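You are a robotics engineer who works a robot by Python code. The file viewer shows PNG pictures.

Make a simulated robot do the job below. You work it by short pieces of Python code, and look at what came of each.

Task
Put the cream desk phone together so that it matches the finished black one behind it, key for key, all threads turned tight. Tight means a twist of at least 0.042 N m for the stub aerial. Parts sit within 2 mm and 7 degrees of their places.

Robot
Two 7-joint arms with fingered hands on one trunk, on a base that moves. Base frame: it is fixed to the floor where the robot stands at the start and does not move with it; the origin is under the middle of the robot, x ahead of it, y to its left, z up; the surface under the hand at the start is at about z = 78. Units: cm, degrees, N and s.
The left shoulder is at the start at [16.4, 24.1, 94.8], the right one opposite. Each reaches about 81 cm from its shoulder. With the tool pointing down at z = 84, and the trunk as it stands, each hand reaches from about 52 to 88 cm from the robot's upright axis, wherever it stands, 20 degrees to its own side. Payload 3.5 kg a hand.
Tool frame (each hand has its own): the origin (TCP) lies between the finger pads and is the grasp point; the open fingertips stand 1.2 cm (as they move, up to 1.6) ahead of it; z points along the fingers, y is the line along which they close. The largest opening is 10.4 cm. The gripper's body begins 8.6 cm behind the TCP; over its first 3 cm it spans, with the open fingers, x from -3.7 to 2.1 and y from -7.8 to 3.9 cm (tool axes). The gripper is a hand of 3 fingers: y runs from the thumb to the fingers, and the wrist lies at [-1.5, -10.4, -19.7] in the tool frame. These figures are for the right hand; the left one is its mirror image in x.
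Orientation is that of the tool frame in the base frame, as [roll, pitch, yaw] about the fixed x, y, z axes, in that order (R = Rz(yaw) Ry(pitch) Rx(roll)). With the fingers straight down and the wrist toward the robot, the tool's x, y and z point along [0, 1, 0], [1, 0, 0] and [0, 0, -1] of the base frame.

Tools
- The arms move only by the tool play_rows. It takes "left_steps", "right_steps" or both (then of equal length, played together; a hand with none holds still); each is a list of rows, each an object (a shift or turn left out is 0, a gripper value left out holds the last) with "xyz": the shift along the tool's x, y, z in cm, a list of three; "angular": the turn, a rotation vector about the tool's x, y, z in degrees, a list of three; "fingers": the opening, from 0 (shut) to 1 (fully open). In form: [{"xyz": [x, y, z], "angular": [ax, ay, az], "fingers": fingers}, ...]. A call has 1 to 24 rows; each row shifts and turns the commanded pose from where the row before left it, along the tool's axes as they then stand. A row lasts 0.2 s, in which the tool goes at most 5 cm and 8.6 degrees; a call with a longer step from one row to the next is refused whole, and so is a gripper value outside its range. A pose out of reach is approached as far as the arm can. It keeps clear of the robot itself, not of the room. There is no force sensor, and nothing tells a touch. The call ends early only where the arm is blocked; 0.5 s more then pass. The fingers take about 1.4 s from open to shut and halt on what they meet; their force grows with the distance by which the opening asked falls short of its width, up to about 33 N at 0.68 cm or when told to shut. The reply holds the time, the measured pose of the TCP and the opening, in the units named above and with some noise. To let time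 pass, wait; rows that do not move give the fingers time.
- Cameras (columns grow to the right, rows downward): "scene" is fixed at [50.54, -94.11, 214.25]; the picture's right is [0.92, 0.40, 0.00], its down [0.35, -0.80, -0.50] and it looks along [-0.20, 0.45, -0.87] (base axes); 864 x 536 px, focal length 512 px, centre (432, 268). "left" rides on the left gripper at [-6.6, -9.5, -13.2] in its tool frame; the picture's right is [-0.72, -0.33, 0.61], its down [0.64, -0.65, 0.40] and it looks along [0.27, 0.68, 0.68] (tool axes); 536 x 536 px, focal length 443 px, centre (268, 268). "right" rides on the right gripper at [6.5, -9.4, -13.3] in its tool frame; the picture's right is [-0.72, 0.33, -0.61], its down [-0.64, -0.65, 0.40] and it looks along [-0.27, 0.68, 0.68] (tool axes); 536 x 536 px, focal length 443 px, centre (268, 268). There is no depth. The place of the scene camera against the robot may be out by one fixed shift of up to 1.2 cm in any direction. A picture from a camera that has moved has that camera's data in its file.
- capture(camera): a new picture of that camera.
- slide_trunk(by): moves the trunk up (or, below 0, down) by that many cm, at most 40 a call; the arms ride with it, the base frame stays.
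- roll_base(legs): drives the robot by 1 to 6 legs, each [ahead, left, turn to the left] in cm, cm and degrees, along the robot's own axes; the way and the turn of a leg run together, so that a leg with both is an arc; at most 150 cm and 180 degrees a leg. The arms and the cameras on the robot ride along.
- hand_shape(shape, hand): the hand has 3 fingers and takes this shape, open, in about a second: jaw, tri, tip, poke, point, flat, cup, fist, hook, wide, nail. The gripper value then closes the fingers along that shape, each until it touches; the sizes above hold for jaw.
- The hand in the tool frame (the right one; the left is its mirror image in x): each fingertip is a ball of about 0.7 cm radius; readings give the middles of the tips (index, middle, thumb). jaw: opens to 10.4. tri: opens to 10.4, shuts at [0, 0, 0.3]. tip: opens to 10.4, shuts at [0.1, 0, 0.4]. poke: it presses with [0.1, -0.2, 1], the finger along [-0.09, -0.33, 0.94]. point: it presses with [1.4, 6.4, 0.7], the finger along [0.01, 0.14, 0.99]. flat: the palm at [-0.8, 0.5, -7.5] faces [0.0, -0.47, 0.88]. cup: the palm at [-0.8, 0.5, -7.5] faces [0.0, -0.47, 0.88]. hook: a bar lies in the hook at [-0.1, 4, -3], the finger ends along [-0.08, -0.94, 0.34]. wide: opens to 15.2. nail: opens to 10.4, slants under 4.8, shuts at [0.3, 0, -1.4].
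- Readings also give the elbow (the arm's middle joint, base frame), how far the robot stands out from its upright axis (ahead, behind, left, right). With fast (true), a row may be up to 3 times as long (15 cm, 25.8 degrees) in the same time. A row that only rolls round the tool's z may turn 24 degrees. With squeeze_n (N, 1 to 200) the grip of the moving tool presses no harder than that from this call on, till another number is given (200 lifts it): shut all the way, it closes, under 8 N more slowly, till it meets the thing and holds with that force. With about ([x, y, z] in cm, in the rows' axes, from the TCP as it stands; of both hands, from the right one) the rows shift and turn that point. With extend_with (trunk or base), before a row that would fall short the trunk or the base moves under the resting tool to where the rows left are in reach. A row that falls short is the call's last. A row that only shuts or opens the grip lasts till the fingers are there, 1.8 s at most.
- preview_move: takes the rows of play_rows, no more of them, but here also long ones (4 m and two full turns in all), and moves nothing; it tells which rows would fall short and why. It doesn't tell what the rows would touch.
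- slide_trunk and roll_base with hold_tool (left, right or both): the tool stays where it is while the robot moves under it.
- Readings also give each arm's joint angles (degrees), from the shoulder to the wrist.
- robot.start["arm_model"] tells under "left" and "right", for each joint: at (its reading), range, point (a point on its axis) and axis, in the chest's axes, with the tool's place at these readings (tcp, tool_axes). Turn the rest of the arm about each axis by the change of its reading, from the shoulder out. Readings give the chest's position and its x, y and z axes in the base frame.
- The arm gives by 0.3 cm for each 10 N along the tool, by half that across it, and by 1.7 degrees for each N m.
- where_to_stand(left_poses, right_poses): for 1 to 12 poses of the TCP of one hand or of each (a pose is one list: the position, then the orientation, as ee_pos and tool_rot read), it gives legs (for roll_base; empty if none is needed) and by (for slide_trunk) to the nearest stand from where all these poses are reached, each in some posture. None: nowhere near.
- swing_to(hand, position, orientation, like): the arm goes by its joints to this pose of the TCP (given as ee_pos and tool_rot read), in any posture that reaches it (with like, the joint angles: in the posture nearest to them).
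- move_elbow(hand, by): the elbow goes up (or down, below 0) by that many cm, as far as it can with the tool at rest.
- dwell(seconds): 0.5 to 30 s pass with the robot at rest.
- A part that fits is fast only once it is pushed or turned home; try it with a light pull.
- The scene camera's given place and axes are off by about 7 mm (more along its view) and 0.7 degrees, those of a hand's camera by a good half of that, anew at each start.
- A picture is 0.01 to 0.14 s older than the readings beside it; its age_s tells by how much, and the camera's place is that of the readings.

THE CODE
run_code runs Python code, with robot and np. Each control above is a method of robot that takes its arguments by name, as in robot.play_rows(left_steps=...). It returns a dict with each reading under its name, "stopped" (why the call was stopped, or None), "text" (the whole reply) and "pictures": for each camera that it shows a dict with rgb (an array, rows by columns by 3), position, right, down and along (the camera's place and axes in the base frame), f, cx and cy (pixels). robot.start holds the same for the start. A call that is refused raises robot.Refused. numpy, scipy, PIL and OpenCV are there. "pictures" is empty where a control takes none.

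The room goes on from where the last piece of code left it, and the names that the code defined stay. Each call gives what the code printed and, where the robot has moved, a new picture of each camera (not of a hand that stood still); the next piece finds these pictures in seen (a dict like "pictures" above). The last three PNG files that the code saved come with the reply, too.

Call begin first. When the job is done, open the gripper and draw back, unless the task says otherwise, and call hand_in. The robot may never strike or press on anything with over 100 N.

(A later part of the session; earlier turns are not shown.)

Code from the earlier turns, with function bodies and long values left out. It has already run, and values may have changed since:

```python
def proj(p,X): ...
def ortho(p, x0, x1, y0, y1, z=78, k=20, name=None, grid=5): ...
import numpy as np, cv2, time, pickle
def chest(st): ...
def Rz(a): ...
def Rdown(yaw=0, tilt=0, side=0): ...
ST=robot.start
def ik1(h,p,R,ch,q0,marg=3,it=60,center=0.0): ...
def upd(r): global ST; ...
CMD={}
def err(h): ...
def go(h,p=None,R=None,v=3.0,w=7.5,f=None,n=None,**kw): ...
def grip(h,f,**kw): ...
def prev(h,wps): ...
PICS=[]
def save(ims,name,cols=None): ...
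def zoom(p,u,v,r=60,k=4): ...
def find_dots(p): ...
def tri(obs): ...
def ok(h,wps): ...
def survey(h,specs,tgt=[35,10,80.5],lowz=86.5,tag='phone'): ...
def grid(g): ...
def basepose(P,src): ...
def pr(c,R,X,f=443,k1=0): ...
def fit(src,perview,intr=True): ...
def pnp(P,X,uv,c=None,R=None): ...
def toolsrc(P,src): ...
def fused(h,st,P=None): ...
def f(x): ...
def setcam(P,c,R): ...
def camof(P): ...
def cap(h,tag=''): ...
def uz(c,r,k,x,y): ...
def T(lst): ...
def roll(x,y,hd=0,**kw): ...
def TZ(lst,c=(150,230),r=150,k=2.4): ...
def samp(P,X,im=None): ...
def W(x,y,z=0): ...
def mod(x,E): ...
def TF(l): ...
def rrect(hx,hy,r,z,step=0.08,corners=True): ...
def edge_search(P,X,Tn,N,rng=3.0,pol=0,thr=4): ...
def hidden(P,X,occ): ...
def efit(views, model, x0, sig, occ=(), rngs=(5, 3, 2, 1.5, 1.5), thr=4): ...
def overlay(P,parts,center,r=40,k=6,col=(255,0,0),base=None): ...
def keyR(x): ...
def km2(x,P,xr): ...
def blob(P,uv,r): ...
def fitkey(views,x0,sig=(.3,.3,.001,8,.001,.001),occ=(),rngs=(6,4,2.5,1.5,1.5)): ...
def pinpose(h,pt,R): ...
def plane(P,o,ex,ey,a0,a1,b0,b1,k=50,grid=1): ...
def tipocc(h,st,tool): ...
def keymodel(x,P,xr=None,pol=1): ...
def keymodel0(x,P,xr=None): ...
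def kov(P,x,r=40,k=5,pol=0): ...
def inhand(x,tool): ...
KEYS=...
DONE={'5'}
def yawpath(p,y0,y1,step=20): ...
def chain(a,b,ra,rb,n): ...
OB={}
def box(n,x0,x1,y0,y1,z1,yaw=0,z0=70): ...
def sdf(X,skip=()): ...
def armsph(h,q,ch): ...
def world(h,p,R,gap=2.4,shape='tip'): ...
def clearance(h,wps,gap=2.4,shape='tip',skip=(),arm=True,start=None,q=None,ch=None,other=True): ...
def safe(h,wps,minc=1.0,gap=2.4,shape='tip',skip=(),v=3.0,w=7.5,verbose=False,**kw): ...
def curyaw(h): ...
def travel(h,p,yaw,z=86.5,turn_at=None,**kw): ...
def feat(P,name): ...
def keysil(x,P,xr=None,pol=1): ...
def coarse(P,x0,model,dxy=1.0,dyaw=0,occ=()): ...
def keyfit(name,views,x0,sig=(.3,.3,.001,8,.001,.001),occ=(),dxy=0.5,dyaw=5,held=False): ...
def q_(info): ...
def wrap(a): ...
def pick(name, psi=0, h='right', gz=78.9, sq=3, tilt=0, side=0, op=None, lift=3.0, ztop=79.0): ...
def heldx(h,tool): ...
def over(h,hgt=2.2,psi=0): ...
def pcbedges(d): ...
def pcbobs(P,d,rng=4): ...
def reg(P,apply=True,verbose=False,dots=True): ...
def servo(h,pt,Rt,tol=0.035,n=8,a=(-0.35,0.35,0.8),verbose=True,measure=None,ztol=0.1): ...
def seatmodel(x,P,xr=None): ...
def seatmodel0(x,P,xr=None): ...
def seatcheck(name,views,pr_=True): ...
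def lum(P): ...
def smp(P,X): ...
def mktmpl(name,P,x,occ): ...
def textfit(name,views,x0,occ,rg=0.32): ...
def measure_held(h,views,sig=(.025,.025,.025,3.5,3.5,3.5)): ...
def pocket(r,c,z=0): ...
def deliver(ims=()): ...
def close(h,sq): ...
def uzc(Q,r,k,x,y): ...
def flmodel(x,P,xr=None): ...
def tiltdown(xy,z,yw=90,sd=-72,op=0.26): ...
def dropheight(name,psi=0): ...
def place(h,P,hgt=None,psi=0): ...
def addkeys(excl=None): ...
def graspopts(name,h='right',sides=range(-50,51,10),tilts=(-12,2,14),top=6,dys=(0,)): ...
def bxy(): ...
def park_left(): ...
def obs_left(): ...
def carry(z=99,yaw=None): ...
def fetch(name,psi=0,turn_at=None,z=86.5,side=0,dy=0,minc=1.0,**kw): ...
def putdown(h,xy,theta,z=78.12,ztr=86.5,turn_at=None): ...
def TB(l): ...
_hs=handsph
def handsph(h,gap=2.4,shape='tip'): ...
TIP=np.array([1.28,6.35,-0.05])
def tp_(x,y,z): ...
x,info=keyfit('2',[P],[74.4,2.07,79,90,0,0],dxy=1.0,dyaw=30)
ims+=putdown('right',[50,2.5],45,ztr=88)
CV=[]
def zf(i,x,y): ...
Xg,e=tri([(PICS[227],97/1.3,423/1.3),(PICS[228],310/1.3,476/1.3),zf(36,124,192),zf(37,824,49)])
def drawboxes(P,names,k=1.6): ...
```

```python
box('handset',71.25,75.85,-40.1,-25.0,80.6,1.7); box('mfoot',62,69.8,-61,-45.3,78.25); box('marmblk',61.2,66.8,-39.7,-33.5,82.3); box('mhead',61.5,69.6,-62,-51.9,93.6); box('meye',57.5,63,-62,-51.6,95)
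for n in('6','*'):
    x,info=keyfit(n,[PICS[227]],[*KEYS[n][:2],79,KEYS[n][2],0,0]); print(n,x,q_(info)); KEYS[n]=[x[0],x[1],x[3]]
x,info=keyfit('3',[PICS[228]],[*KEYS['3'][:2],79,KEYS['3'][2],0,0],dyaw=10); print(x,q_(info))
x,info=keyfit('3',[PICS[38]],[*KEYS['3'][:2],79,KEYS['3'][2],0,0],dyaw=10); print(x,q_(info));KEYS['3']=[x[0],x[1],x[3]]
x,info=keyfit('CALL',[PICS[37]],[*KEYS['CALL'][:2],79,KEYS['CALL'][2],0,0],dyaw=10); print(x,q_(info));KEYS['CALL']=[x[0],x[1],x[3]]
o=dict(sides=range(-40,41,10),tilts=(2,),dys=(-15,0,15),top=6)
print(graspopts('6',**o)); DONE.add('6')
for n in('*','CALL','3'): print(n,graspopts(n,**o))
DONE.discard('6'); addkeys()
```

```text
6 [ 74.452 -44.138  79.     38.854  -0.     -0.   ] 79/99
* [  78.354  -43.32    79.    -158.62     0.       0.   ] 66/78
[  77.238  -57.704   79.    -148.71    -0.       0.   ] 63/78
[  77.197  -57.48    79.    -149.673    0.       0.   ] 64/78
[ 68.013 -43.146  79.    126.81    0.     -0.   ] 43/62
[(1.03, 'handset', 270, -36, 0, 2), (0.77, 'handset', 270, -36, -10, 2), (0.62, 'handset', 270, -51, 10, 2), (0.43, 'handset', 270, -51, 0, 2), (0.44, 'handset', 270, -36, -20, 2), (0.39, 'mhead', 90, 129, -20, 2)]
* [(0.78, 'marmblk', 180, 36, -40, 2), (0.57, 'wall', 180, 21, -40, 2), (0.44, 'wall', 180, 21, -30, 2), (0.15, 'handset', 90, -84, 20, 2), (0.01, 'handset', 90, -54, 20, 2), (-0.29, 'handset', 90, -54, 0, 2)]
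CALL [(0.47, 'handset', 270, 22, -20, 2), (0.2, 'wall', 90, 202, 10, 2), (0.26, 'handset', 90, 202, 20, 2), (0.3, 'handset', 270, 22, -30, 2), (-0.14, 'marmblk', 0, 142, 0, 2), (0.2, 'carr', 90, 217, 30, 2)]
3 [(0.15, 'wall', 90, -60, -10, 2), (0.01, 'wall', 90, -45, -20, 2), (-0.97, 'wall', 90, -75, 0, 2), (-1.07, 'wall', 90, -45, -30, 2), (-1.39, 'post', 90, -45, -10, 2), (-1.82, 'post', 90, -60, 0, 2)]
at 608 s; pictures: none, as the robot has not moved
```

```python
skipk=['k'+k for k in KEYS]
S=handsph('right',2.7)
def clr(xy,yaw,sd):
    R=Rdown(yaw,2,sd);p=pinpose('right',[xy[0],xy[1],78.95],R)
    X=np.vstack([np.c_[p+[0,0,dz]+S[:,:3]@R.T,S[:,3]] for dz in(0,2.5)]); d=sdf(X,skipk+['table','phone','cradle','black','driver','orange']+['posterL%d'%i for i in range(6)])
    return min(v.min() for v in d.values())
for xy in([74.45,-44.1],[74,-45],[75,-45],[76,-45],[74.5,-46],[75.5,-46.5],[76.5,-48],[73,-44.5]):
    print(xy,[(y,round(float(max(clr(xy,y,sd) for sd in(-30,-20,-10,0,10,20))),1)) for y in range(-90,46,15)])
```

```text
[74.45, -44.1] [(-90, -0.2), (-75, -0.0), (-60, 0.3), (-45, 0.7), (-30, 1.0), (-15, 1.6), (0, 2.0), (15, 1.2), (30, 0.3), (45, -0.8)]
[74, -45] [(-90, 0.7), (-75, 0.8), (-60, 1.1), (-45, 1.6), (-30, 1.8), (-15, 1.7), (0, 1.4), (15, 1.2), (30, -0.6), (45, -1.2)]
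[75, -45] [(-90, 0.4), (-75, 0.9), (-60, 1.2), (-45, 1.6), (-30, 1.9), (-15, 2.1), (0, 2.1), (15, 1.9), (30, -0.6), (45, -1.2)]
[76, -45] [(-90, 0.7), (-75, 0.9), (-60, 1.3), (-45, 1.6), (-30, 1.8), (-15, 1.6), (0, 1.8), (15, 1.9), (30, -0.6), (45, -1.2)]
[74.5, -46] [(-90, 0.9), (-75, 1.3), (-60, 2.1), (-45, 2.2), (-30, 2.2), (-15, 1.8), (0, 1.6), (15, 0.9), (30, -1.6), (45, -1.3)]
[75.5, -46.5] [(-90, 0.2), (-75, 1.7), (-60, 2.6), (-45, 2.4), (-30, 1.6), (-15, 2.1), (0, 2.3), (15, 0.4), (30, -1.5), (45, -1.4)]
[76.5, -48] [(-90, 1.0), (-75, 1.8), (-60, 2.0), (-45, 1.4), (-30, 0.7), (-15, 1.2), (0, 1.3), (15, -1.1), (30, -1.7), (45, -1.2)]
[73, -44.5] [(-90, -0.2), (-75, 0.2), (-60, 0.6), (-45, 1.2), (-30, 1.6), (-15, 1.1), (0, 0.8), (15, 0.6), (30, 0.2), (45, -1.2)]
at 608 s; pictures: none, as the robot has not moved
```

```python
safe('right',[([71,-36,88],Rdown(-40))],verbose=True)
ims=fetch('6',-90,z=85,dy=13,minc=0.9,op=0.26); save(ims,'a.png')
```

```text
clear [(5.2, 'marmblk', 0), (5.57, 'marm', 0), (6.35, 'handset', 10), (6.46, 'wall', 14)]
clear [(1.5, 'post', 48), (2.04, 'handset', 1), (2.39, 'k*', 10), (2.44, 'table', 10)]
6 hover [ 74.444 -44.119  39.026] 80/91
  at key [ 0.018 -0.066 -0.137] 38.9 57/92
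  at key [-0.02   0.031 -0.025] 39.0 62/91
  close [(1.2, 1.2, 2.86), (1.7, 1.19, 2.8)]
  gap 1.19 [[0.07, 1.09, 0.39], [-0.91, -0.3, -5.08], [0.02, -1.7, 0.31]]
at 617 s; pictures: scene, right, a.png
```

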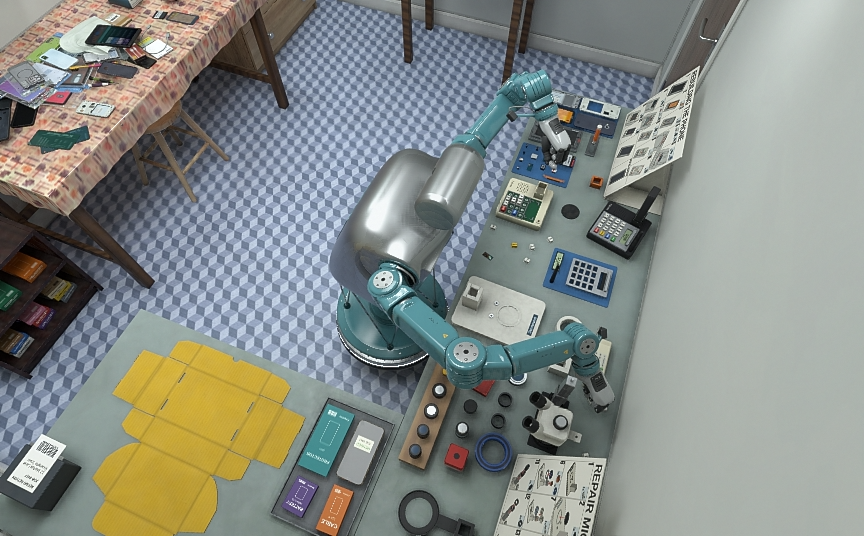

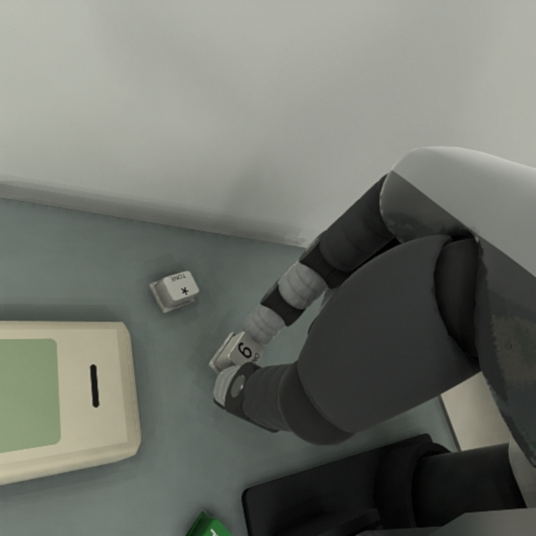

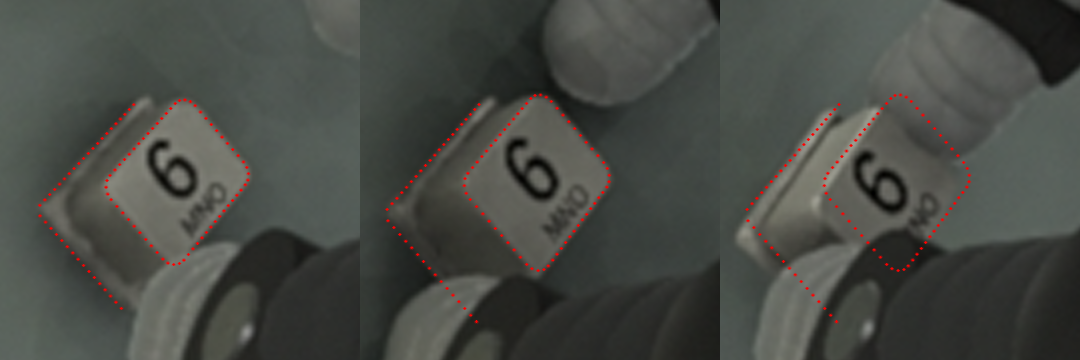

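```python
box('pcbx',31.8,35.6,-12.6,-10.4,78.7,-15)
def corner_out(): 
    p,R=CMD['right']; safe('right',[(p+[-0.5,2,3],None),([70,-34,90],None),([56,-32,94],Rdown(-20))],gap=1.6,minc=0.8)
def corner_in(shape):
    safe('right',[(CMD['right'][0]+[0,0,12],None)]); carry(z=94,yaw=-20)
    if ST['right_shape']!=shape: upd(robot.hand_shape(shape=shape,hand='right'))
    roll(-1,-18)
corner_out(); roll(-15,2); ims=putdown('right',[40,-10],60,ztr=92); save(ims,'a.png')
corner_in('point')
_gs=handsph('right',1,'point')
def rakeopts(pts,skip=(),yaws=range(-90,31,10),sides=range(-40,41,10),tilts=(-10,0,10,20),top=5):
    out=[]
    for y in yaws:
        for sd in sides:
            for tl in tilts:
                R=Rdown(y,tl,sd);X=np.vstack([np.c_[np.array(p)-R@TIP+_gs[:,:3]@R.T,_gs[:,3]] for p in pts])
                d=sdf(X,skipk+list(skip)+['phone','cradle','black','driver','orange']+['posterL%d'%i for i in range(6)]); d['table']=d['table'][np.tile(_gs[:,2]<-2,len(pts))]
                b=min((float(v.min()),n) for n,v in d.items()); out.append((round(b[0],2),b[1],y,tl,sd))
    out.sort(key=lambda a:-(min(a[0],1.6)-abs(a[4])*0.005-abs(a[3])*0.005-abs(a[2]+30)*0.002));return out[:top]
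k=np.array(KEYS['*'][:2]);d=np.array([75.2,-45.6])-k;d/=np.linalg.norm(d);print(d)
print(rakeopts([[*(k-d*2.0),z] for z in(78.9,82)]+[[76.5,-44.7,78.9]]))
```

```text
base [-14.79, 2.95, -0.4]
  down 6 [40.077 -9.988 66.242] 68/85 [0.83]
base [-0.85, -18.23, -0.3]
[-0.81  -0.586]
[(1.04, 'handset', -30, -10, -10), (1.1, 'wall', -20, -10, -20), (1.04, 'handset', -40, -10, -10), (1.04, 'handset', -20, -10, -10), (1.04, 'handset', -50, -10, -10)]
at 636 s; pictures: scene, right, left, a.png
```

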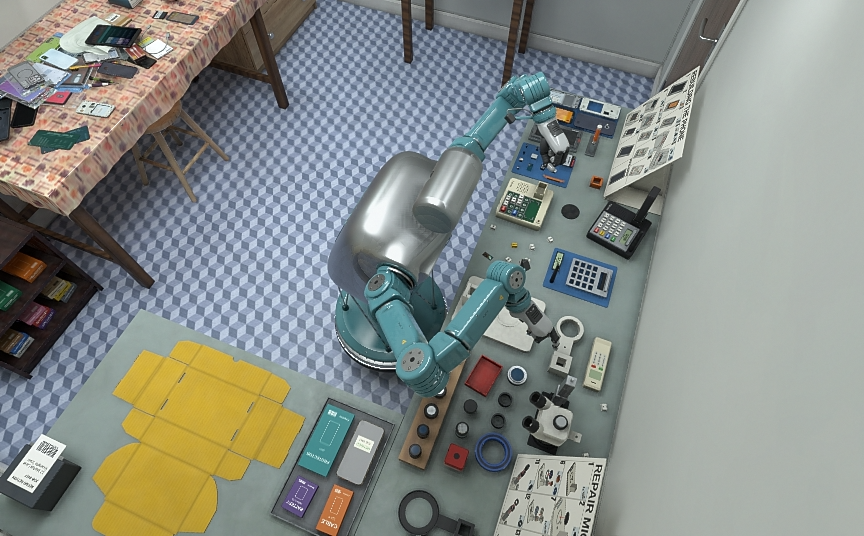

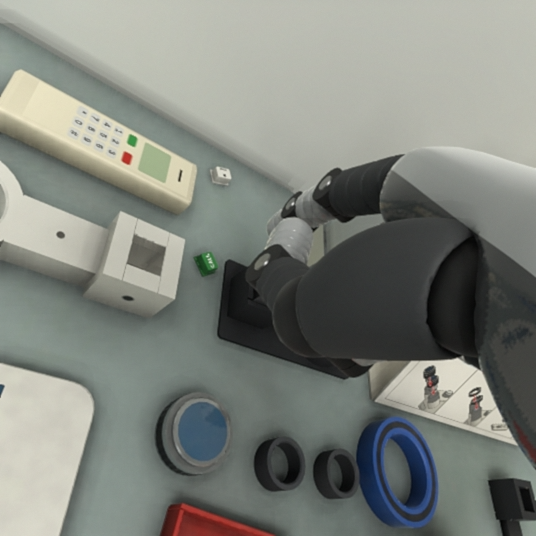

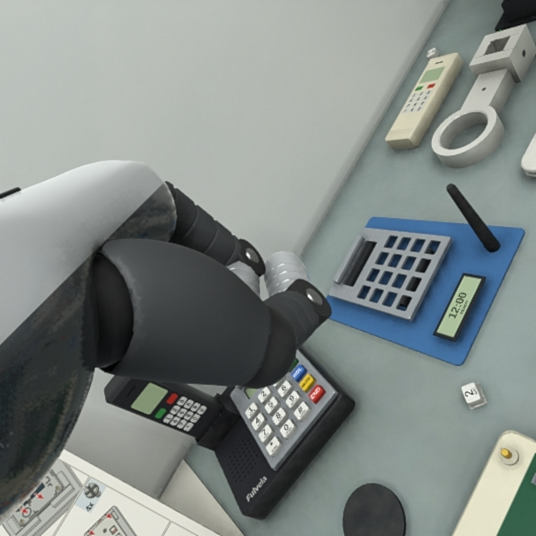

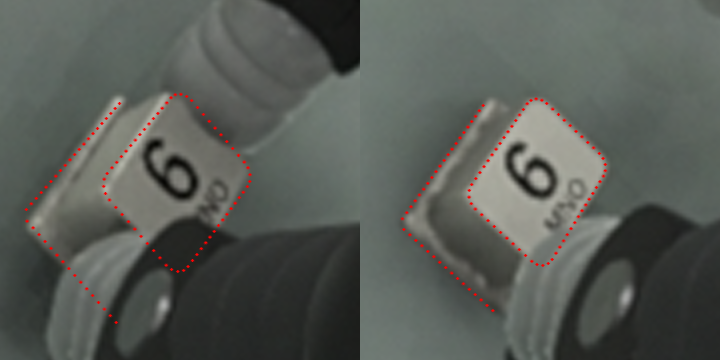

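```python
def rake(name,head,dist,R,pre=(),off=0.0,minc=0.7,z=78.9,back=None,up=5):
    k=np.array(KEYS[name][:2]);d=Rz(head)[:2,0];nrm=Rz(head)[:2,1]; addkeys(name)
    a=np.radians(head-KEYS[name][2]); ext=abs(np.cos(a))*0.62+abs(np.sin(a))*0.82; back=back or ext+0.7+0.45
    s0=k-d*back+nrm*off
    safe('right',list(pre)+[(np.r_[s0-d*-0.0,82.5]-R@TIP,R)],shape='point',minc=minc,verbose=True)
    P=cap('right'); bias=P['tool'][0]-CMD['right'][0]
    x,info=keyfit(name,[P],[k[0],k[1],79,KEYS[name][2],0,0],occ=[(s[:3],s[3]) for s in world('right',*P['tool'],1,'point')[:0]]); print(' seen',x[[0,1,3]],q_(info))
    if info['inl']>45 and np.hypot(*(x[:2]-k))<0.4: k=x[:2]
    s0=k-d*back+nrm*off; s1=k+d*(dist-ext-0.65)+nrm*off
    f=lambda s,zz: np.r_[s,zz]-R@TIP-bias
    safe('right',[(f(s0,80.6),R,1.2),(f(s0,z),R,0.5),(f(s1,z),R,0.35),(f(s1-d*0.5,z+0.3),R,0.5),(f(s1-d*0.5,z+up),R,1.5)],shape='point',skip=('table',),minc=minc,verbose=True)
    e=k+d*dist; P2=cap('right'); x,info=keyfit(name,[P2],[e[0],e[1],79,KEYS[name][2],0,0],dxy=1.0,dyaw=40); print(' after',x[[0,1,3]],q_(info))
    return x,[kov(P,np.r_[k,79,KEYS[name][2],0,0],50,4),kov(P2,x,50,4)]
R=Rdown(-30,-5,-10)
x,ims=rake('*',-153,3.6,R,pre=[([69,-35,91],R)]); save(ims,'a.png')
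```

```text
clear [(1.3, 'wall', 19), (3.73, 'table', 17), (3.95, 'handset', 30), (4.61, 'post', 42)]
 seen [  78.172  -42.933 -159.151] 37/55
clear [(0.31, 'marmblk', 31), (0.44, 'handset', 30), (0.55, 'marm', 31), (0.96, 'wall', 19)]
Traceback (most recent call last):
  File "code81", line 16, in <module>
    x,ims=rake('*',-153,3.6,R,pre=[([69,-35,91],R)]); save(ims,'a.png')
          ~~~~^^^^^^^^^^^^^^^^^^^^^^^^^^^^^^^^^^^^^^
  File "code81", line 12, in rake
    safe('right',[(f(s0,80.6),R,1.2),(f(s0,z),R,0.5),(f(s1,z),R,0.35),(f(s1-d*0.5,z+0.3),R,0.5),(f(s1-d*0.5,z+up),R,1.5)],shape='point',skip=('table',),minc=minc,verbose=True)
    ~~~~^^^^^^^^^^^^^^^^^^^^^^^^^^^^^^^^^^^^^^^^^^^^^^^^^^^^^^^^^^^^^^^^^^^^^^^^^^^^^^^^^^^^^^^^^^^^^^^^^^^^^^^^^^^^^^^^^^^^^^^^^^^^^^^^^^^^^^^^^^^^^^^^^^^^^^^^^^^^^^^^^^^^^^^
RuntimeError: too close [(0.31, 'marmblk', 31), (0.44, 'handset', 30), (0.55, 'marm', 31), (0.96, 'wall', 19)]
at 639 s; pictures: scene, right
```

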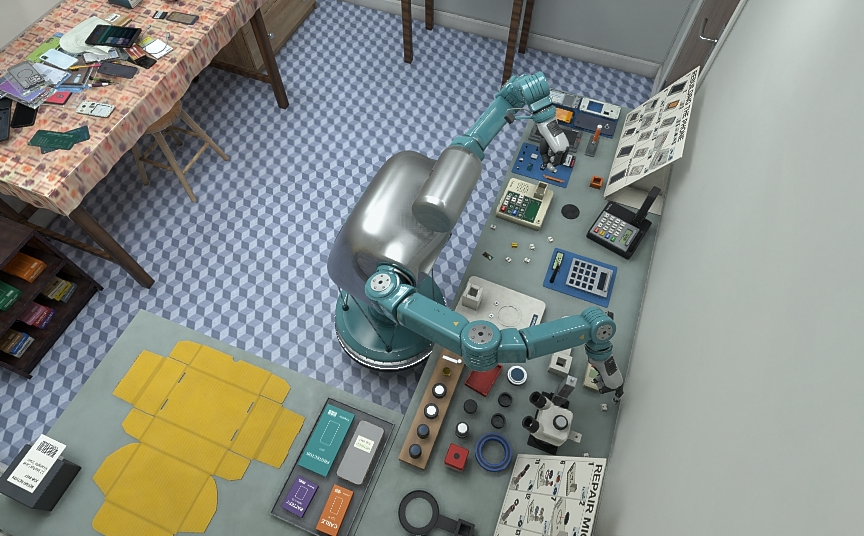

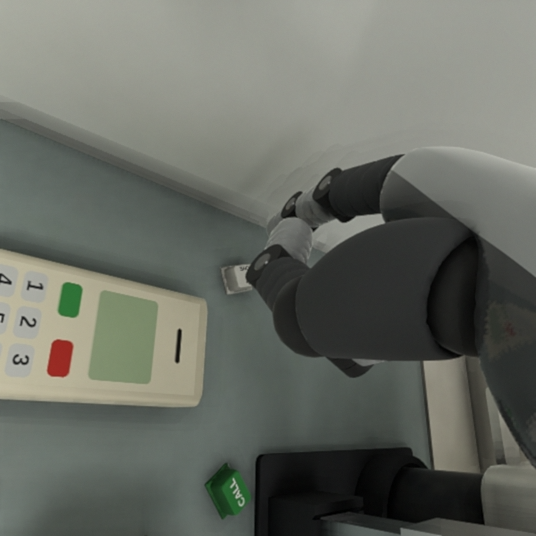

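```python
def handsph(h,gap=2.4,shape='tip'):
    if shape!='point': return _hs(h,gap,shape)
    S=_hs('right',1.1,'tip'); S=S[S[:,2]<-7.0]
    S=np.vstack([S,chain([1.3,6.35,0],[1.3,6.0,-2.2],.7,.8,3),chain([1.3,6.0,-2.2],[1.1,5.0,-4.5],.8,.95,3),chain([1.1,5.0,-4.5],[.8,2.9,-7.6],.95,1.1,4),[(-1.6,2.8,-3.6,1.05),(-1.6,2.8,-5.5,1.1),(-1.2,.3,-3.4,.9),(-1.4,1.5,-3.5,.9)],chain([1.84,3.2,-2.7],[1.6,1.1,-2.7],.8,1.1,3),chain([1.6,1.1,-2.7],[1.2,-1.6,-4.7],1.1,1.3,4),[(.7,-2.4,-6.5,1.8)]])
    if h=='left': S[:,0]*=-1
    return S
_gs=handsph('right',1,'point')
x,ims=rake('*',-153,3.6,Rdown(-30,-8,-12)); save(ims,'a.png')
```

```text
clear [(1.17, 'wall', 19), (3.75, 'table', 17), (4.03, 'handset', 33), (4.74, 'post', 48)]
 seen [  78.315  -43.087 -157.86 ] 21/47
clear [(0.47, 'handset', 33), (0.99, 'wall', 19), (2.81, 'marm', 37), (2.96, 'carr', 29)]
Traceback (most recent call last):
  File "code82", line 9, in <module>
    x,ims=rake('*',-153,3.6,Rdown(-30,-8,-12)); save(ims,'a.png')
          ~~~~^^^^^^^^^^^^^^^^^^^^^^^^^^^^^^^^
  File "code81", line 12, in rake
    safe('right',[(f(s0,80.6),R,1.2),(f(s0,z),R,0.5),(f(s1,z),R,0.35),(f(s1-d*0.5,z+0.3),R,0.5),(f(s1-d*0.5,z+up),R,1.5)],shape='point',skip=('table',),minc=minc,verbose=True)
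    ~~~~^^^^^^^^^^^^^^^^^^^^^^^^^^^^^^^^^^^^^^^^^^^^^^^^^^^^^^^^^^^^^^^^^^^^^^^^^^^^^^^^^^^^^^^^^^^^^^^^^^^^^^^^^^^^^^^^^^^^^^^^^^^^^^^^^^^^^^^^^^^^^^^^^^^^^^^^^^^^^^^^^^^^^^^
RuntimeError: too close [(0.47, 'handset', 33), (0.99, 'wall', 19), (2.81, 'marm', 37), (2.96, 'carr', 29)]
at 640 s; pictures: scene, right
```

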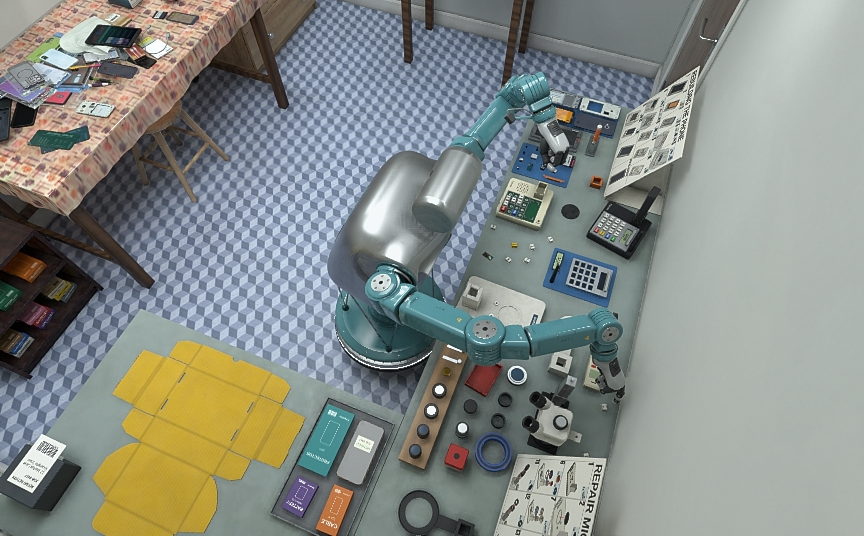

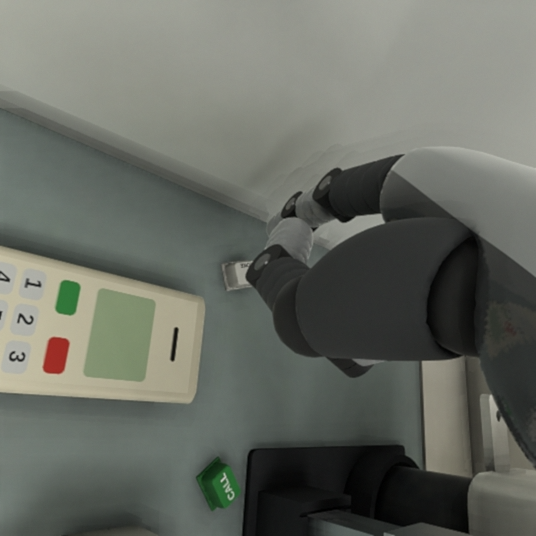

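```python
o=rakeopts([[79.95,-42.45,78.9],[79.95,-42.45,82],[78,-43.4,78.9],[76.4,-44.3,78.9]],yaws=range(-50,21,10),sides=range(-30,11,5),tilts=(-15,-10,-5,0,5));print(o)
KEYS['*']=[78.33,-43.22,-158.6]
x,ims=rake('*',-153,3.6,Rdown(*o[0][2:]),minc=0.65); save(ims,'a.png')
```

```text
[(1.14, 'handset', -40, -15, 0), (1.11, 'handset', -30, -15, -5), (1.13, 'handset', -50, -15, 5), (1.13, 'handset', -50, -15, 10), (1.07, 'handset', -40, -15, -5)]
clear [(1.15, 'wall', 19), (3.18, 'post', 48), (3.75, 'table', 17), (4.21, 'handset', 17)]
 seen [  78.775  -43.352 -156.636] 10/28
clear [(1.07, 'wall', 19), (1.08, 'post', 49), (1.16, 'handset', 33), (2.66, 'carr', 5)]
 after [  75.835  -45.239 -122.565] 40/65
at 646 s; pictures: scene, right, a.png
```

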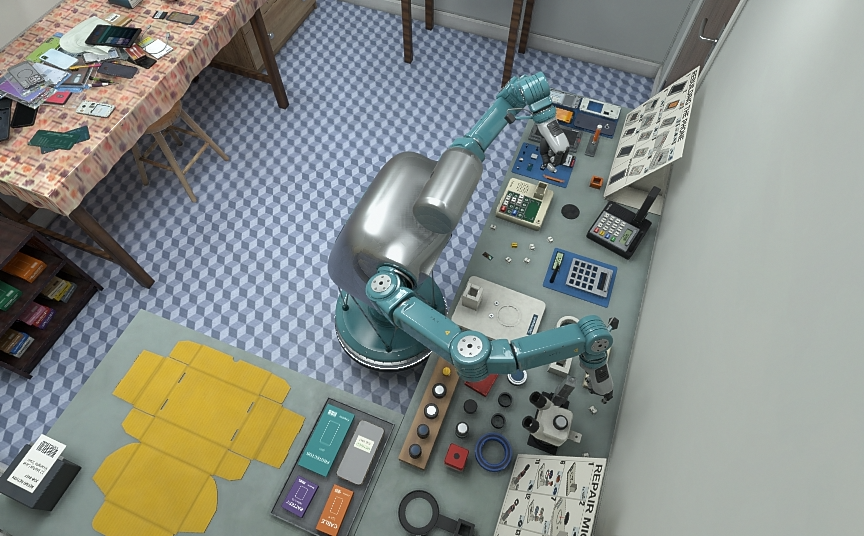

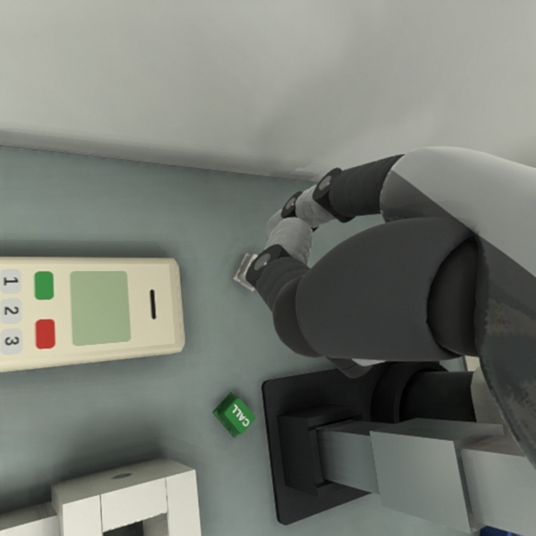

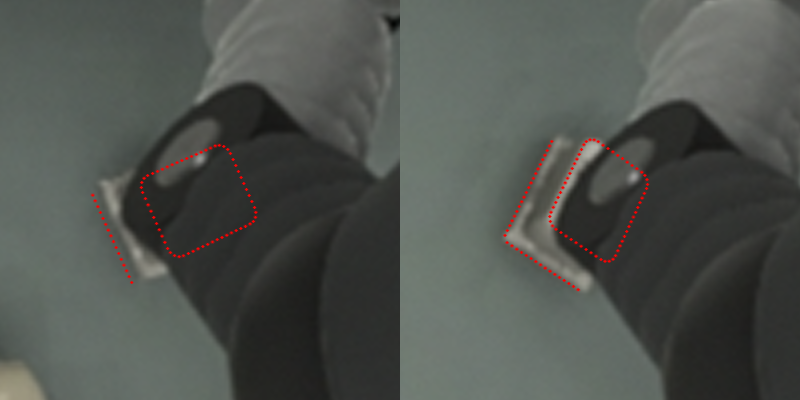

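```python
KEYS['*']=[x[0],x[1],x[3]]
def toshape(s):
    safe('right',[(CMD['right'][0]+[0,2,2],None),([70,-33,90],Rdown(-35))],shape=ST['right_shape'],gap=1.6,minc=0.7)
    upd(robot.hand_shape(shape=s,hand='right'))
    if s=='tip': grip('right',0.26)
toshape('tip')
ims=fetch('*',90,z=85,minc=0.9,op=0.26); save(ims,'b.png')
corner_out(); roll(-15,2); ims=putdown('right',[45.3,-13.5],0,ztr=92,turn_at=[43,-12]); save(ims,'a.png')
```

```text
clear [(-0.38, 'post', 48), (2.44, 'table', 10), (2.48, 'wall', 18), (3.11, 'meye', 46)]
Traceback (most recent call last):
  File "code84", line 8, in <module>
    ims=fetch('*',90,z=85,minc=0.9,op=0.26); save(ims,'b.png')
  File "code65", line 10, in fetch
    if side==0: travel('right',p,y,z=z,turn_at=turn_at,verbose=True,minc=minc)
                ~~~~~~^^^^^^^^^^^^^^^^^^^^^^^^^^^^^^^^^^^^^^^^^^^^^^^^^^^^^^^^
RuntimeError: too close [(-0.38, 'post', 48), (2.44, 'table', 10), (2.48, 'wall', 18), (3.11, 'meye', 46)]
at 652 s; pictures: scene, right
```

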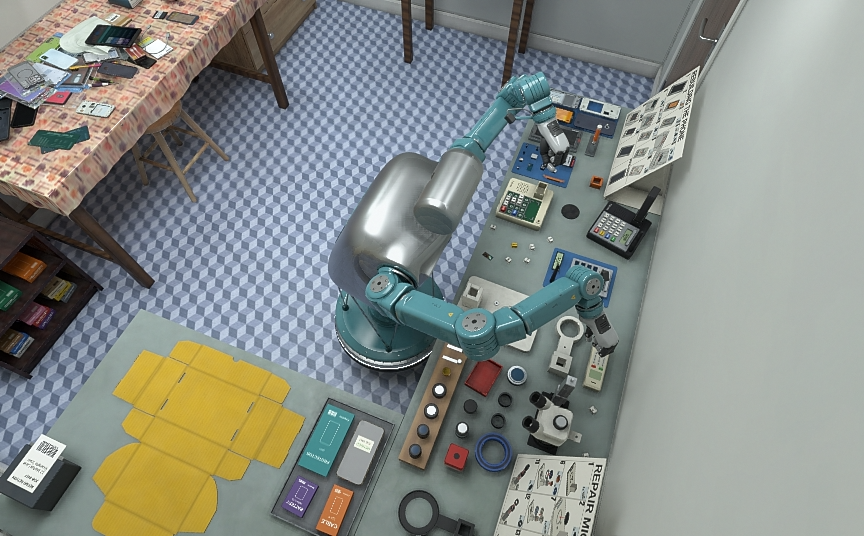

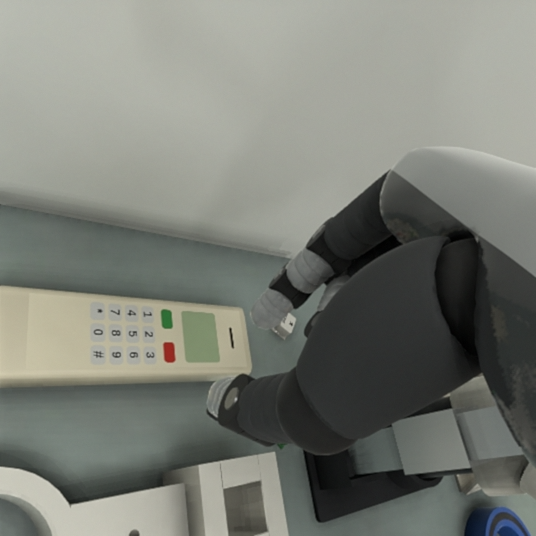

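```python
def fetch(name,psi=0,turn_at=None,z=86.5,side=0,dy=0,minc=1.0,direct=False,**kw):
    k=KEYS[name]; y=(k[2]+psi+dy+125)%360-125; addkeys(name); R=Rdown(y,2,side); p=pinpose('right',[k[0],k[1],81.2],R)
    if direct: safe('right',[(p+[0,3,z-81],R),(p+[0,0,2.5],R),(p,R)],verbose=True,minc=minc)
    elif side==0: travel('right',p,y,z=z,turn_at=turn_at,verbose=True,minc=minc)
    else:
        travel('right',np.r_[p[:2],z],y,z=z,turn_at=turn_at,minc=minc); safe('right',[(np.r_[p[:2],z],R),(p,R)],verbose=True,minc=minc)
    print('  at grasp',clearance('right',[(p-[0,0,2.3],R)],skip=('table',))[:3])
    return pick(name,psi+dy,side=side,**kw)
ims=fetch('*',90,z=86,side=-15,direct=True,minc=1.0,op=0.26); save(ims,'b.png')
corner_out(); roll(-15,2); ims=putdown('right',[45.3,-13.5],0,ztr=92,turn_at=[43,-12]); save(ims,'a.png')
```

```text
clear [(1.46, 'wall', 18), (2.41, 'table', 0), (2.49, 'post', 47), (2.82, 'handset', 2)]
  at grasp [(1.57, 'wall', 18), (1.82, 'handset', 4), (2.28, 'post', 47)]
* hover [  75.793  -45.247 -123.506] 68/99
  at key [ 0.012 -0.098 -0.091] -123.5 54/91
  close [(1.3, 1.15, 2.71), (1.8, 1.15, 2.71)]
  gap 1.18 [[0.15, 1.07, 0.4], [-0.88, -0.43, -5.14], [-0.04, -1.56, 0.25]]
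base [-14.8, 2.05, -0.3]
  down * [ 45.416 -13.604   1.071] 61/95 [0.64]
at 676 s; pictures: scene, right, left, b.png, a.png
```

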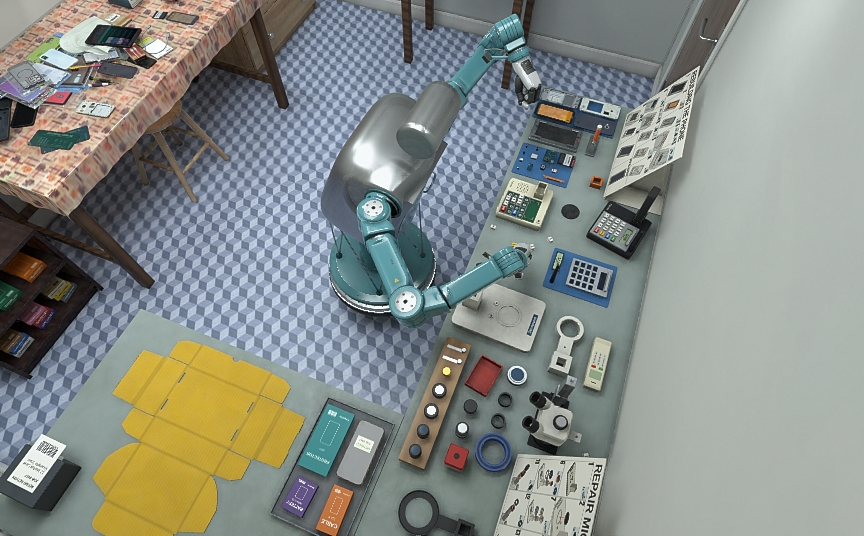

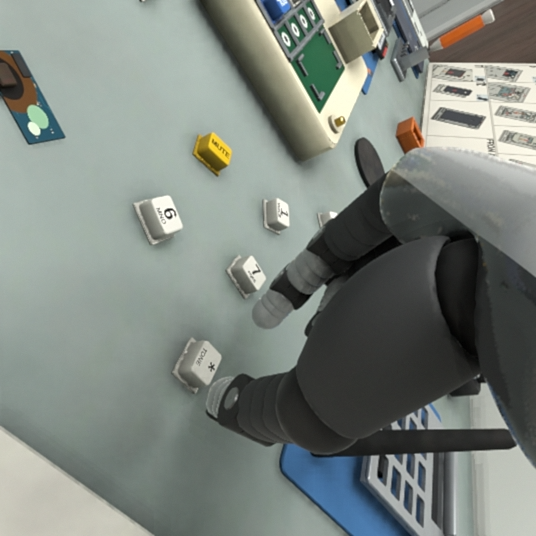

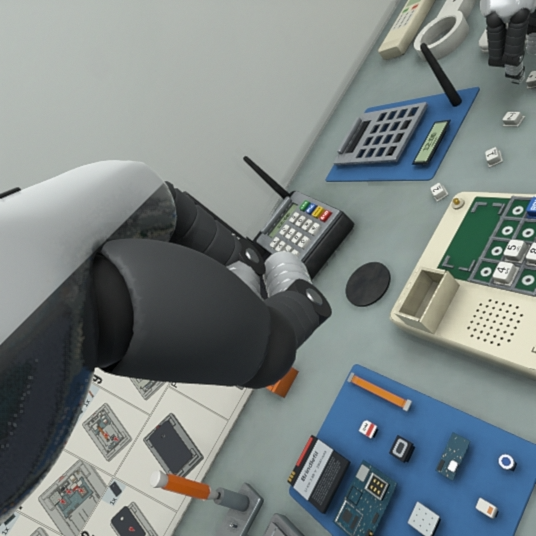

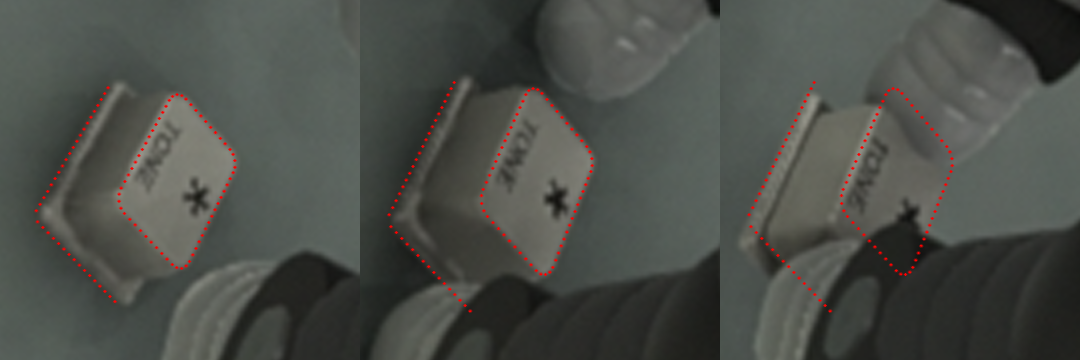

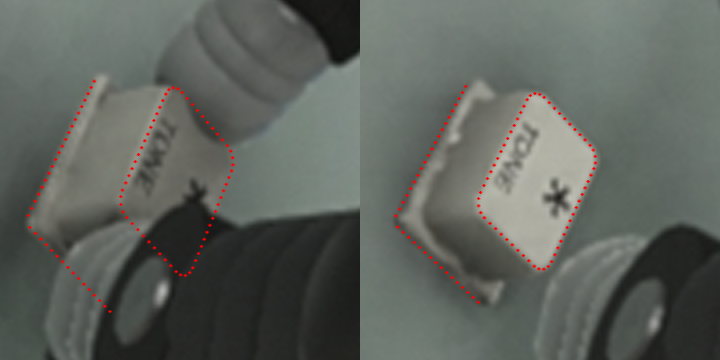

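```python
corner_in('point')
def armok(R,pts,base=None,q0=None):
    c,C=chest(ST); ch=(c+(np.r_[base,0]-bxy() if base is not None else 0),C); q=np.array(ST['right_joint angles']) if q0 is None else q0; b=(9,'')
    for p in pts:
        e,q=ik1('right',np.array(p)-R@TIP,R,ch,q,marg=1,it=80)
        if e>0.1: return None
        d=sdf(armsph('right',q,ch)); b=min(b,min((round(float(v.min()),1),n) for n,v in d.items()))
    return b
pts=[[65.9,-43,78.9],[65.9,-43,82.5],[68.5,-43.2,78.9],[70.8,-43.4,78.9]]
for o in rakeopts(pts,yaws=range(-110,41,10),sides=range(-40,41,10),tilts=(-20,-10,0,10,20),top=8): print(o,armok(Rdown(*o[2:]),pts))
pts=[[77.0,-59.7,78.9],[77.0,-59.7,82.5],[76.7,-55,78.9],[76.2,-50,78.9]]
for o in rakeopts(pts,yaws=range(-100,-49,5),sides=range(-20,21,5),tilts=(0,10,15,20,25,30,35),top=10): print(o,[armok(Rdown(*o[2:]),pts,b) for b in([-1,-18],[2,-10],[2,-25])])
```

```text
base [-0.84, -18.06, -0.5]
(0.5, 'marmblk', 0, -20, -30) (5.5, 'post')
(0.36, 'carr', 0, -10, -30) (6.8, 'meye')
(0.06, 'carr', -10, -10, -20) (6.3, 'meye')
(0.1, 'carr', -10, -20, -20) (4.0, 'post')
(-0.1, 'marmblk', -30, -20, -10) (3.3, 'post')
(-0.14, 'marmblk', -20, -10, -10) (5.8, 'meye')
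(-0.03, 'marmblk', -10, -20, -30) (6.0, 'post')
(-0.11, 'marmblk', -20, -20, -20) (4.4, 'post')
(-0.73, 'mtab', -75, 0, -10) [None, (-2.4, 'post'), (-4.8, 'post')]
(-0.64, 'mtab', -70, 10, -20) [None, (0.8, 'post'), None]
(-0.75, 'mtab', -70, 0, -15) [None, (-2.1, 'post'), (-4.8, 'post')]
(-0.67, 'mtab', -70, 15, -20) [None, (1.5, 'post'), None]
(-0.76, 'mtab', -65, 0, -20) [None, (-1.8, 'post'), (-4.5, 'post')]
(-0.7, 'mtab', -70, 20, -20) [None, (2.3, 'post'), None]
(-0.88, 'mtab', -75, 10, -10) [(-0.0, 'post'), (-0.4, 'post'), (-2.7, 'post')]
(-0.97, 'wall', -80, 0, -5) [None, (-2.5, 'post'), (-4.6, 'post')]
(-0.94, 'mtab', -80, 15, -5) [(1.0, 'post'), (0.6, 'post'), (-1.5, 'post')]
(-1.04, 'mtab', -75, 0, -5) [(-2.7, 'post'), (-2.6, 'post'), (-4.0, 'post')]
at 685 s; pictures: scene, right, left
```

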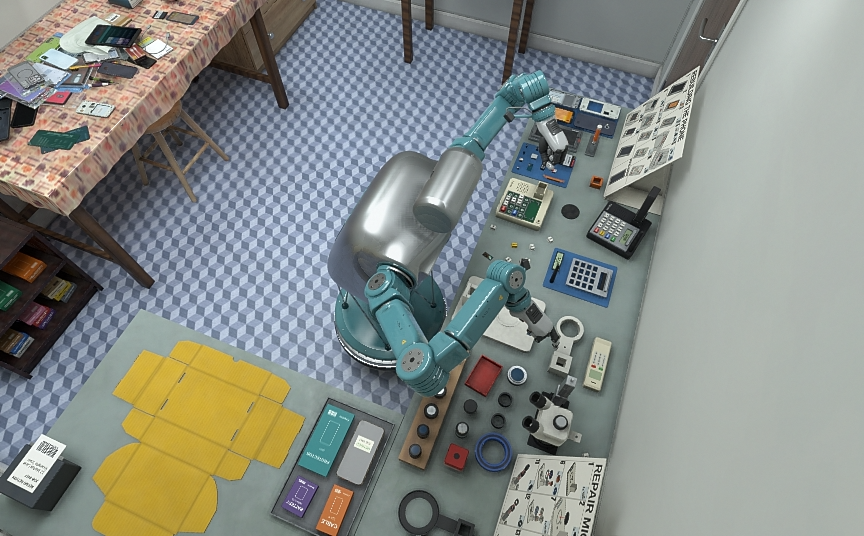

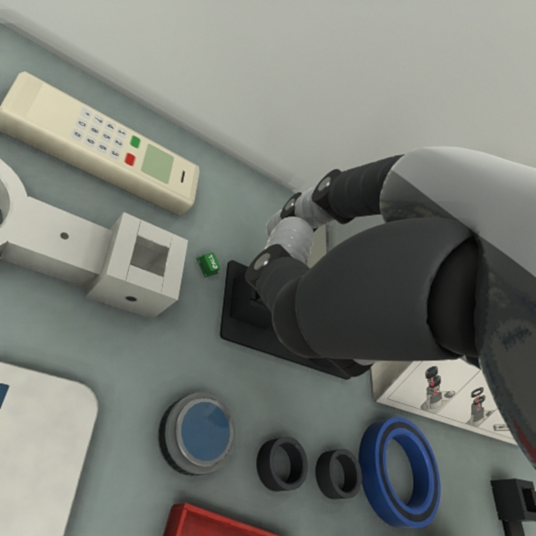

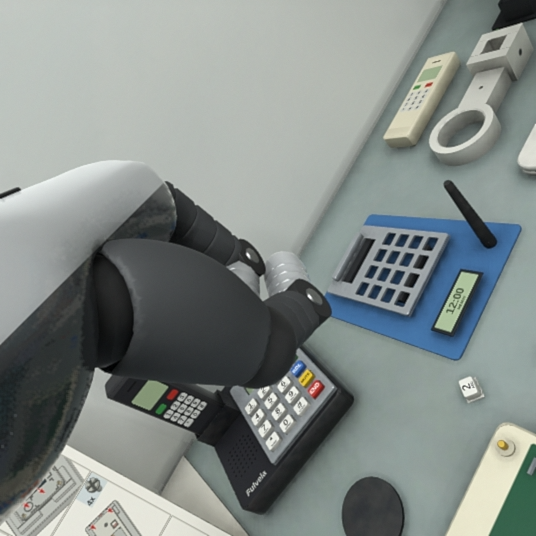

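```python
k=KEYS['CALL'];addkeys('CALL');out=[]
sk=skipk+['table','phone','cradle','black','driver','orange']+['posterL%d'%i for i in range(6)]
for psi in(0,90,180,270):
    S=handsph('right',2.0 if psi%180==0 else 2.4)
    for dy in range(-20,21,5):
        for sd in range(-35,36,5):
            y=(k[2]+psi+dy+125)%360-125;R=Rdown(y,2,sd);p=pinpose('right',[k[0],k[1],78.97],R)
            d=sdf(np.c_[p+S[:,:3]@R.T,S[:,3]],sk); b=sorted((round(float(v.min()),2),n,int(v.argmin())) for n,v in d.items()); out.append((b[0][0],psi,dy,round(y),sd,b[:3]))
out.sort(reverse=True)
for o in out[:8]: print(o)
pts=[[66.2,-43.6,78.9],[66.2,-43.6,81],[68.5,-43.3,78.9],[70.8,-43.2,78.9]]
print(rakeopts(pts,yaws=range(-20,21,5),sides=range(-40,-9,5),tilts=(-30,-20,-10,0,10)))
pts=[[66.2,-42.7,78.9],[66.2,-42.7,81],[68.5,-43.1,78.9],[70.8,-43.4,78.9]]
print(rakeopts(pts,yaws=range(-20,21,5),sides=range(-40,-9,5),tilts=(-30,-20,-10,0,10)))
Q=PICS[-3]
save([drawboxes(p_,['post','carr','mfoot2','mtab'],2)[500:1072,400:1072] for p_ in PICS if p_['id']>228 and p_['cam']=='right' and p_['st']['right_shape']=='point'][-3:],'a.png')
```

```text
(0.81, 270, -20, 17, -15, [(0.81, 'carr', 2), (0.83, 'handset', 13), (0.94, 'mfoot', 0)])
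(0.69, 270, -20, 17, -20, [(0.69, 'handset', 13), (0.94, 'mfoot', 0), (0.96, 'carr', 2)])
(0.64, 270, -15, 22, -20, [(0.64, 'handset', 13), (0.7, 'carr', 2), (0.8, 'mfoot', 0)])
(0.61, 270, -10, 27, -35, [(0.61, 'handset', 13), (0.69, 'mfoot', 0), (0.7, 'carr', 0)])
(0.6, 270, -10, 27, -30, [(0.6, 'handset', 13), (0.69, 'carr', 0), (0.69, 'mfoot', 0)])
(0.58, 270, -10, 27, -25, [(0.58, 'carr', 2), (0.62, 'handset', 13), (0.68, 'mfoot', 0)])
(0.57, 270, -20, 17, -25, [(0.57, 'handset', 13), (0.95, 'mfoot', 0), (0.99, 'carr', 0)])
(0.56, 270, -15, 22, -25, [(0.56, 'handset', 13), (0.81, 'mfoot', 0), (0.83, 'carr', 0)])
[(0.59, 'marmblk', -5, -30, -35), (0.53, 'carr', 0, -20, -35), (0.53, 'carr', 0, -30, -35), (0.46, 'carr', 5, -30, -35), (0.37, 'carr', -15, -30, -30)]
[(0.32, 'carr', -5, -30, -25), (0.28, 'marmblk', -10, -30, -25), (0.24, 'marmblk', -5, -20, -25), (0.26, 'marmblk', 0, -20, -30), (0.22, 'marmblk', -20, -30, -20)]
at 685 s; pictures: none, as the robot has not moved
```

```python
upd(robot.hand_shape(shape='tip',hand='right')); grip('right',0.235)
k=KEYS['CALL'];R=Rdown(k[2]+270-15-360,2,-20);p=pinpose('right',[k[0],k[1],81.0],R)
safe('right',[(p+[-4,6,10],R),(p+[0,2,6],R),(p+[0,0.5,3],R),(p,R,1.2)],verbose=True,minc=0.6)
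print(clearance('right',[(p-[0,0,2.05],R)],skip=('table',)))
P=cap('right'); x,info=keyfit('CALL',[P],[k[0],k[1],79,k[2],0,0],occ=tipocc('right',ST,P['tool']));print(x,q_(info))
save([kov(P,x,60,4),drawboxes(P,['handset','marmblk','mfoot2'],1)],'a.png')
```

```text
clear [(0.7, 'carr', 2), (1.56, 'mfoot2', 0), (1.6, 'post', 2), (1.65, 'handset', 11)]
[(0.63, 'handset', 13), (0.7, 'carr', 2), (0.8, 'mfoot', 0), (1.26, 'mfoot2', 1)]
[ 68.14  -43.307  79.    128.184   0.     -0.   ] 55/90
at 693 s; pictures: scene, right, a.png
```

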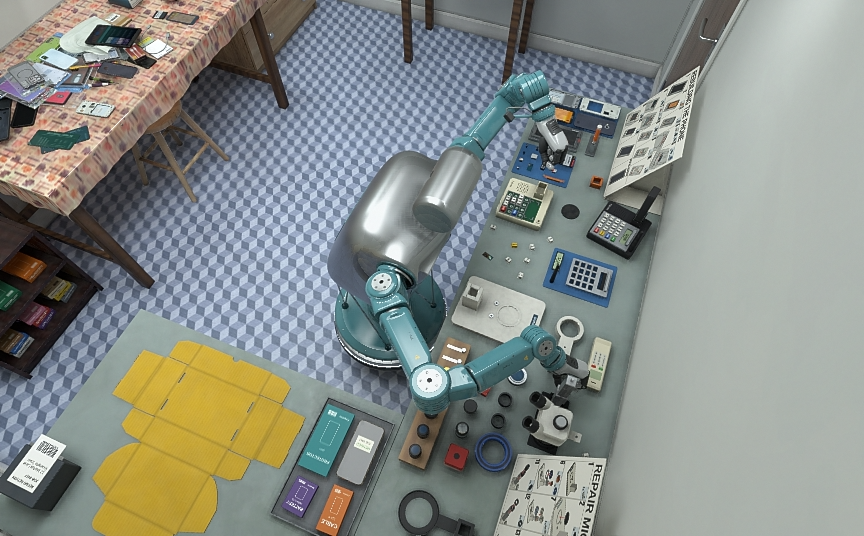

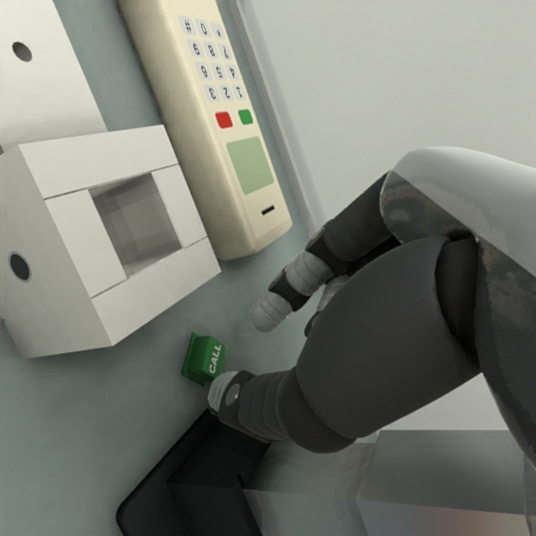

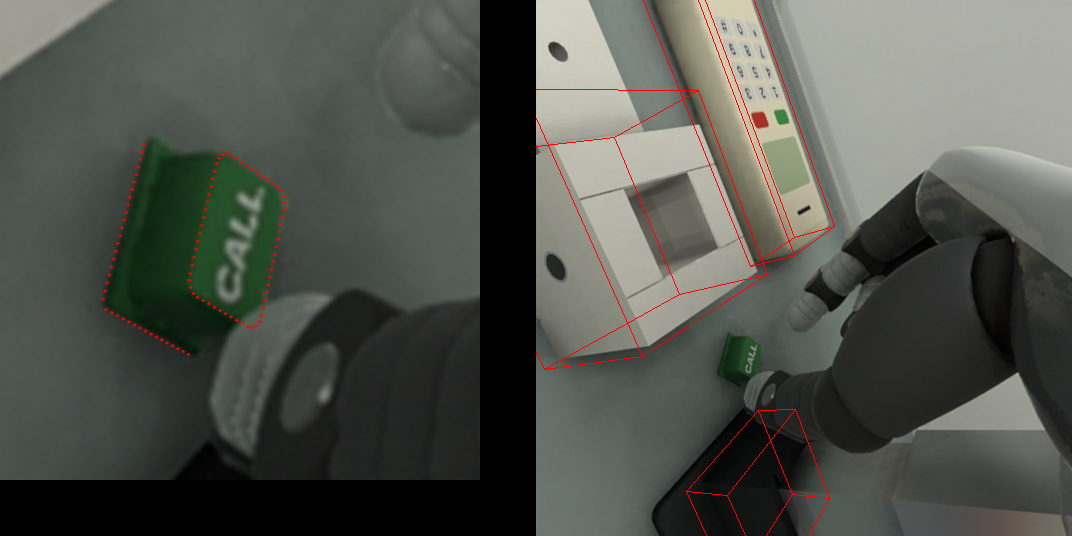

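```python
KEYS['CALL']=[x[0],x[1],x[3]]
ims=pick('CALL',255-360,side=-20,op=0.235); save(ims,'b.png')
p,R=CMD['right']; safe('right',[(p+[0,1.2,4],None),([66,-34,91],None),([56,-32,94],Rdown(0))],gap=1.6,minc=0.7,verbose=True)
roll(-15,2); ims=putdown('right',[36,-7],70,ztr=92); save(ims,'a.png')
```

```text
CALL hover [ 68.14  -43.311 127.894] 56/90
  at key [ 0.011  0.001 -0.187] 128.0 39/67
  at key [ 0.123 -0.013 -0.142] 127.9 57/86
  at key [ 0.012  0.006 -0.167] 127.9 54/80
  close [(1.3, 1.45, 2.84), (1.8, 1.5, 2.84)]
  gap 1.5 [[0.12, 1.07, 0.41], [-0.86, -0.26, -5.13], [0.0, -1.66, 0.31]]
clear [(1.81, 'carr', 2), (1.83, 'marm', 10), (2.28, 'marmblk', 0), (2.71, 'post', 2)]
base [-15.49, 2.34, -0.4]
  down CALL [35.958 -6.859 67.102] 67/96 [0.84]
at 712 s; pictures: scene, right, left, b.png, a.png
```

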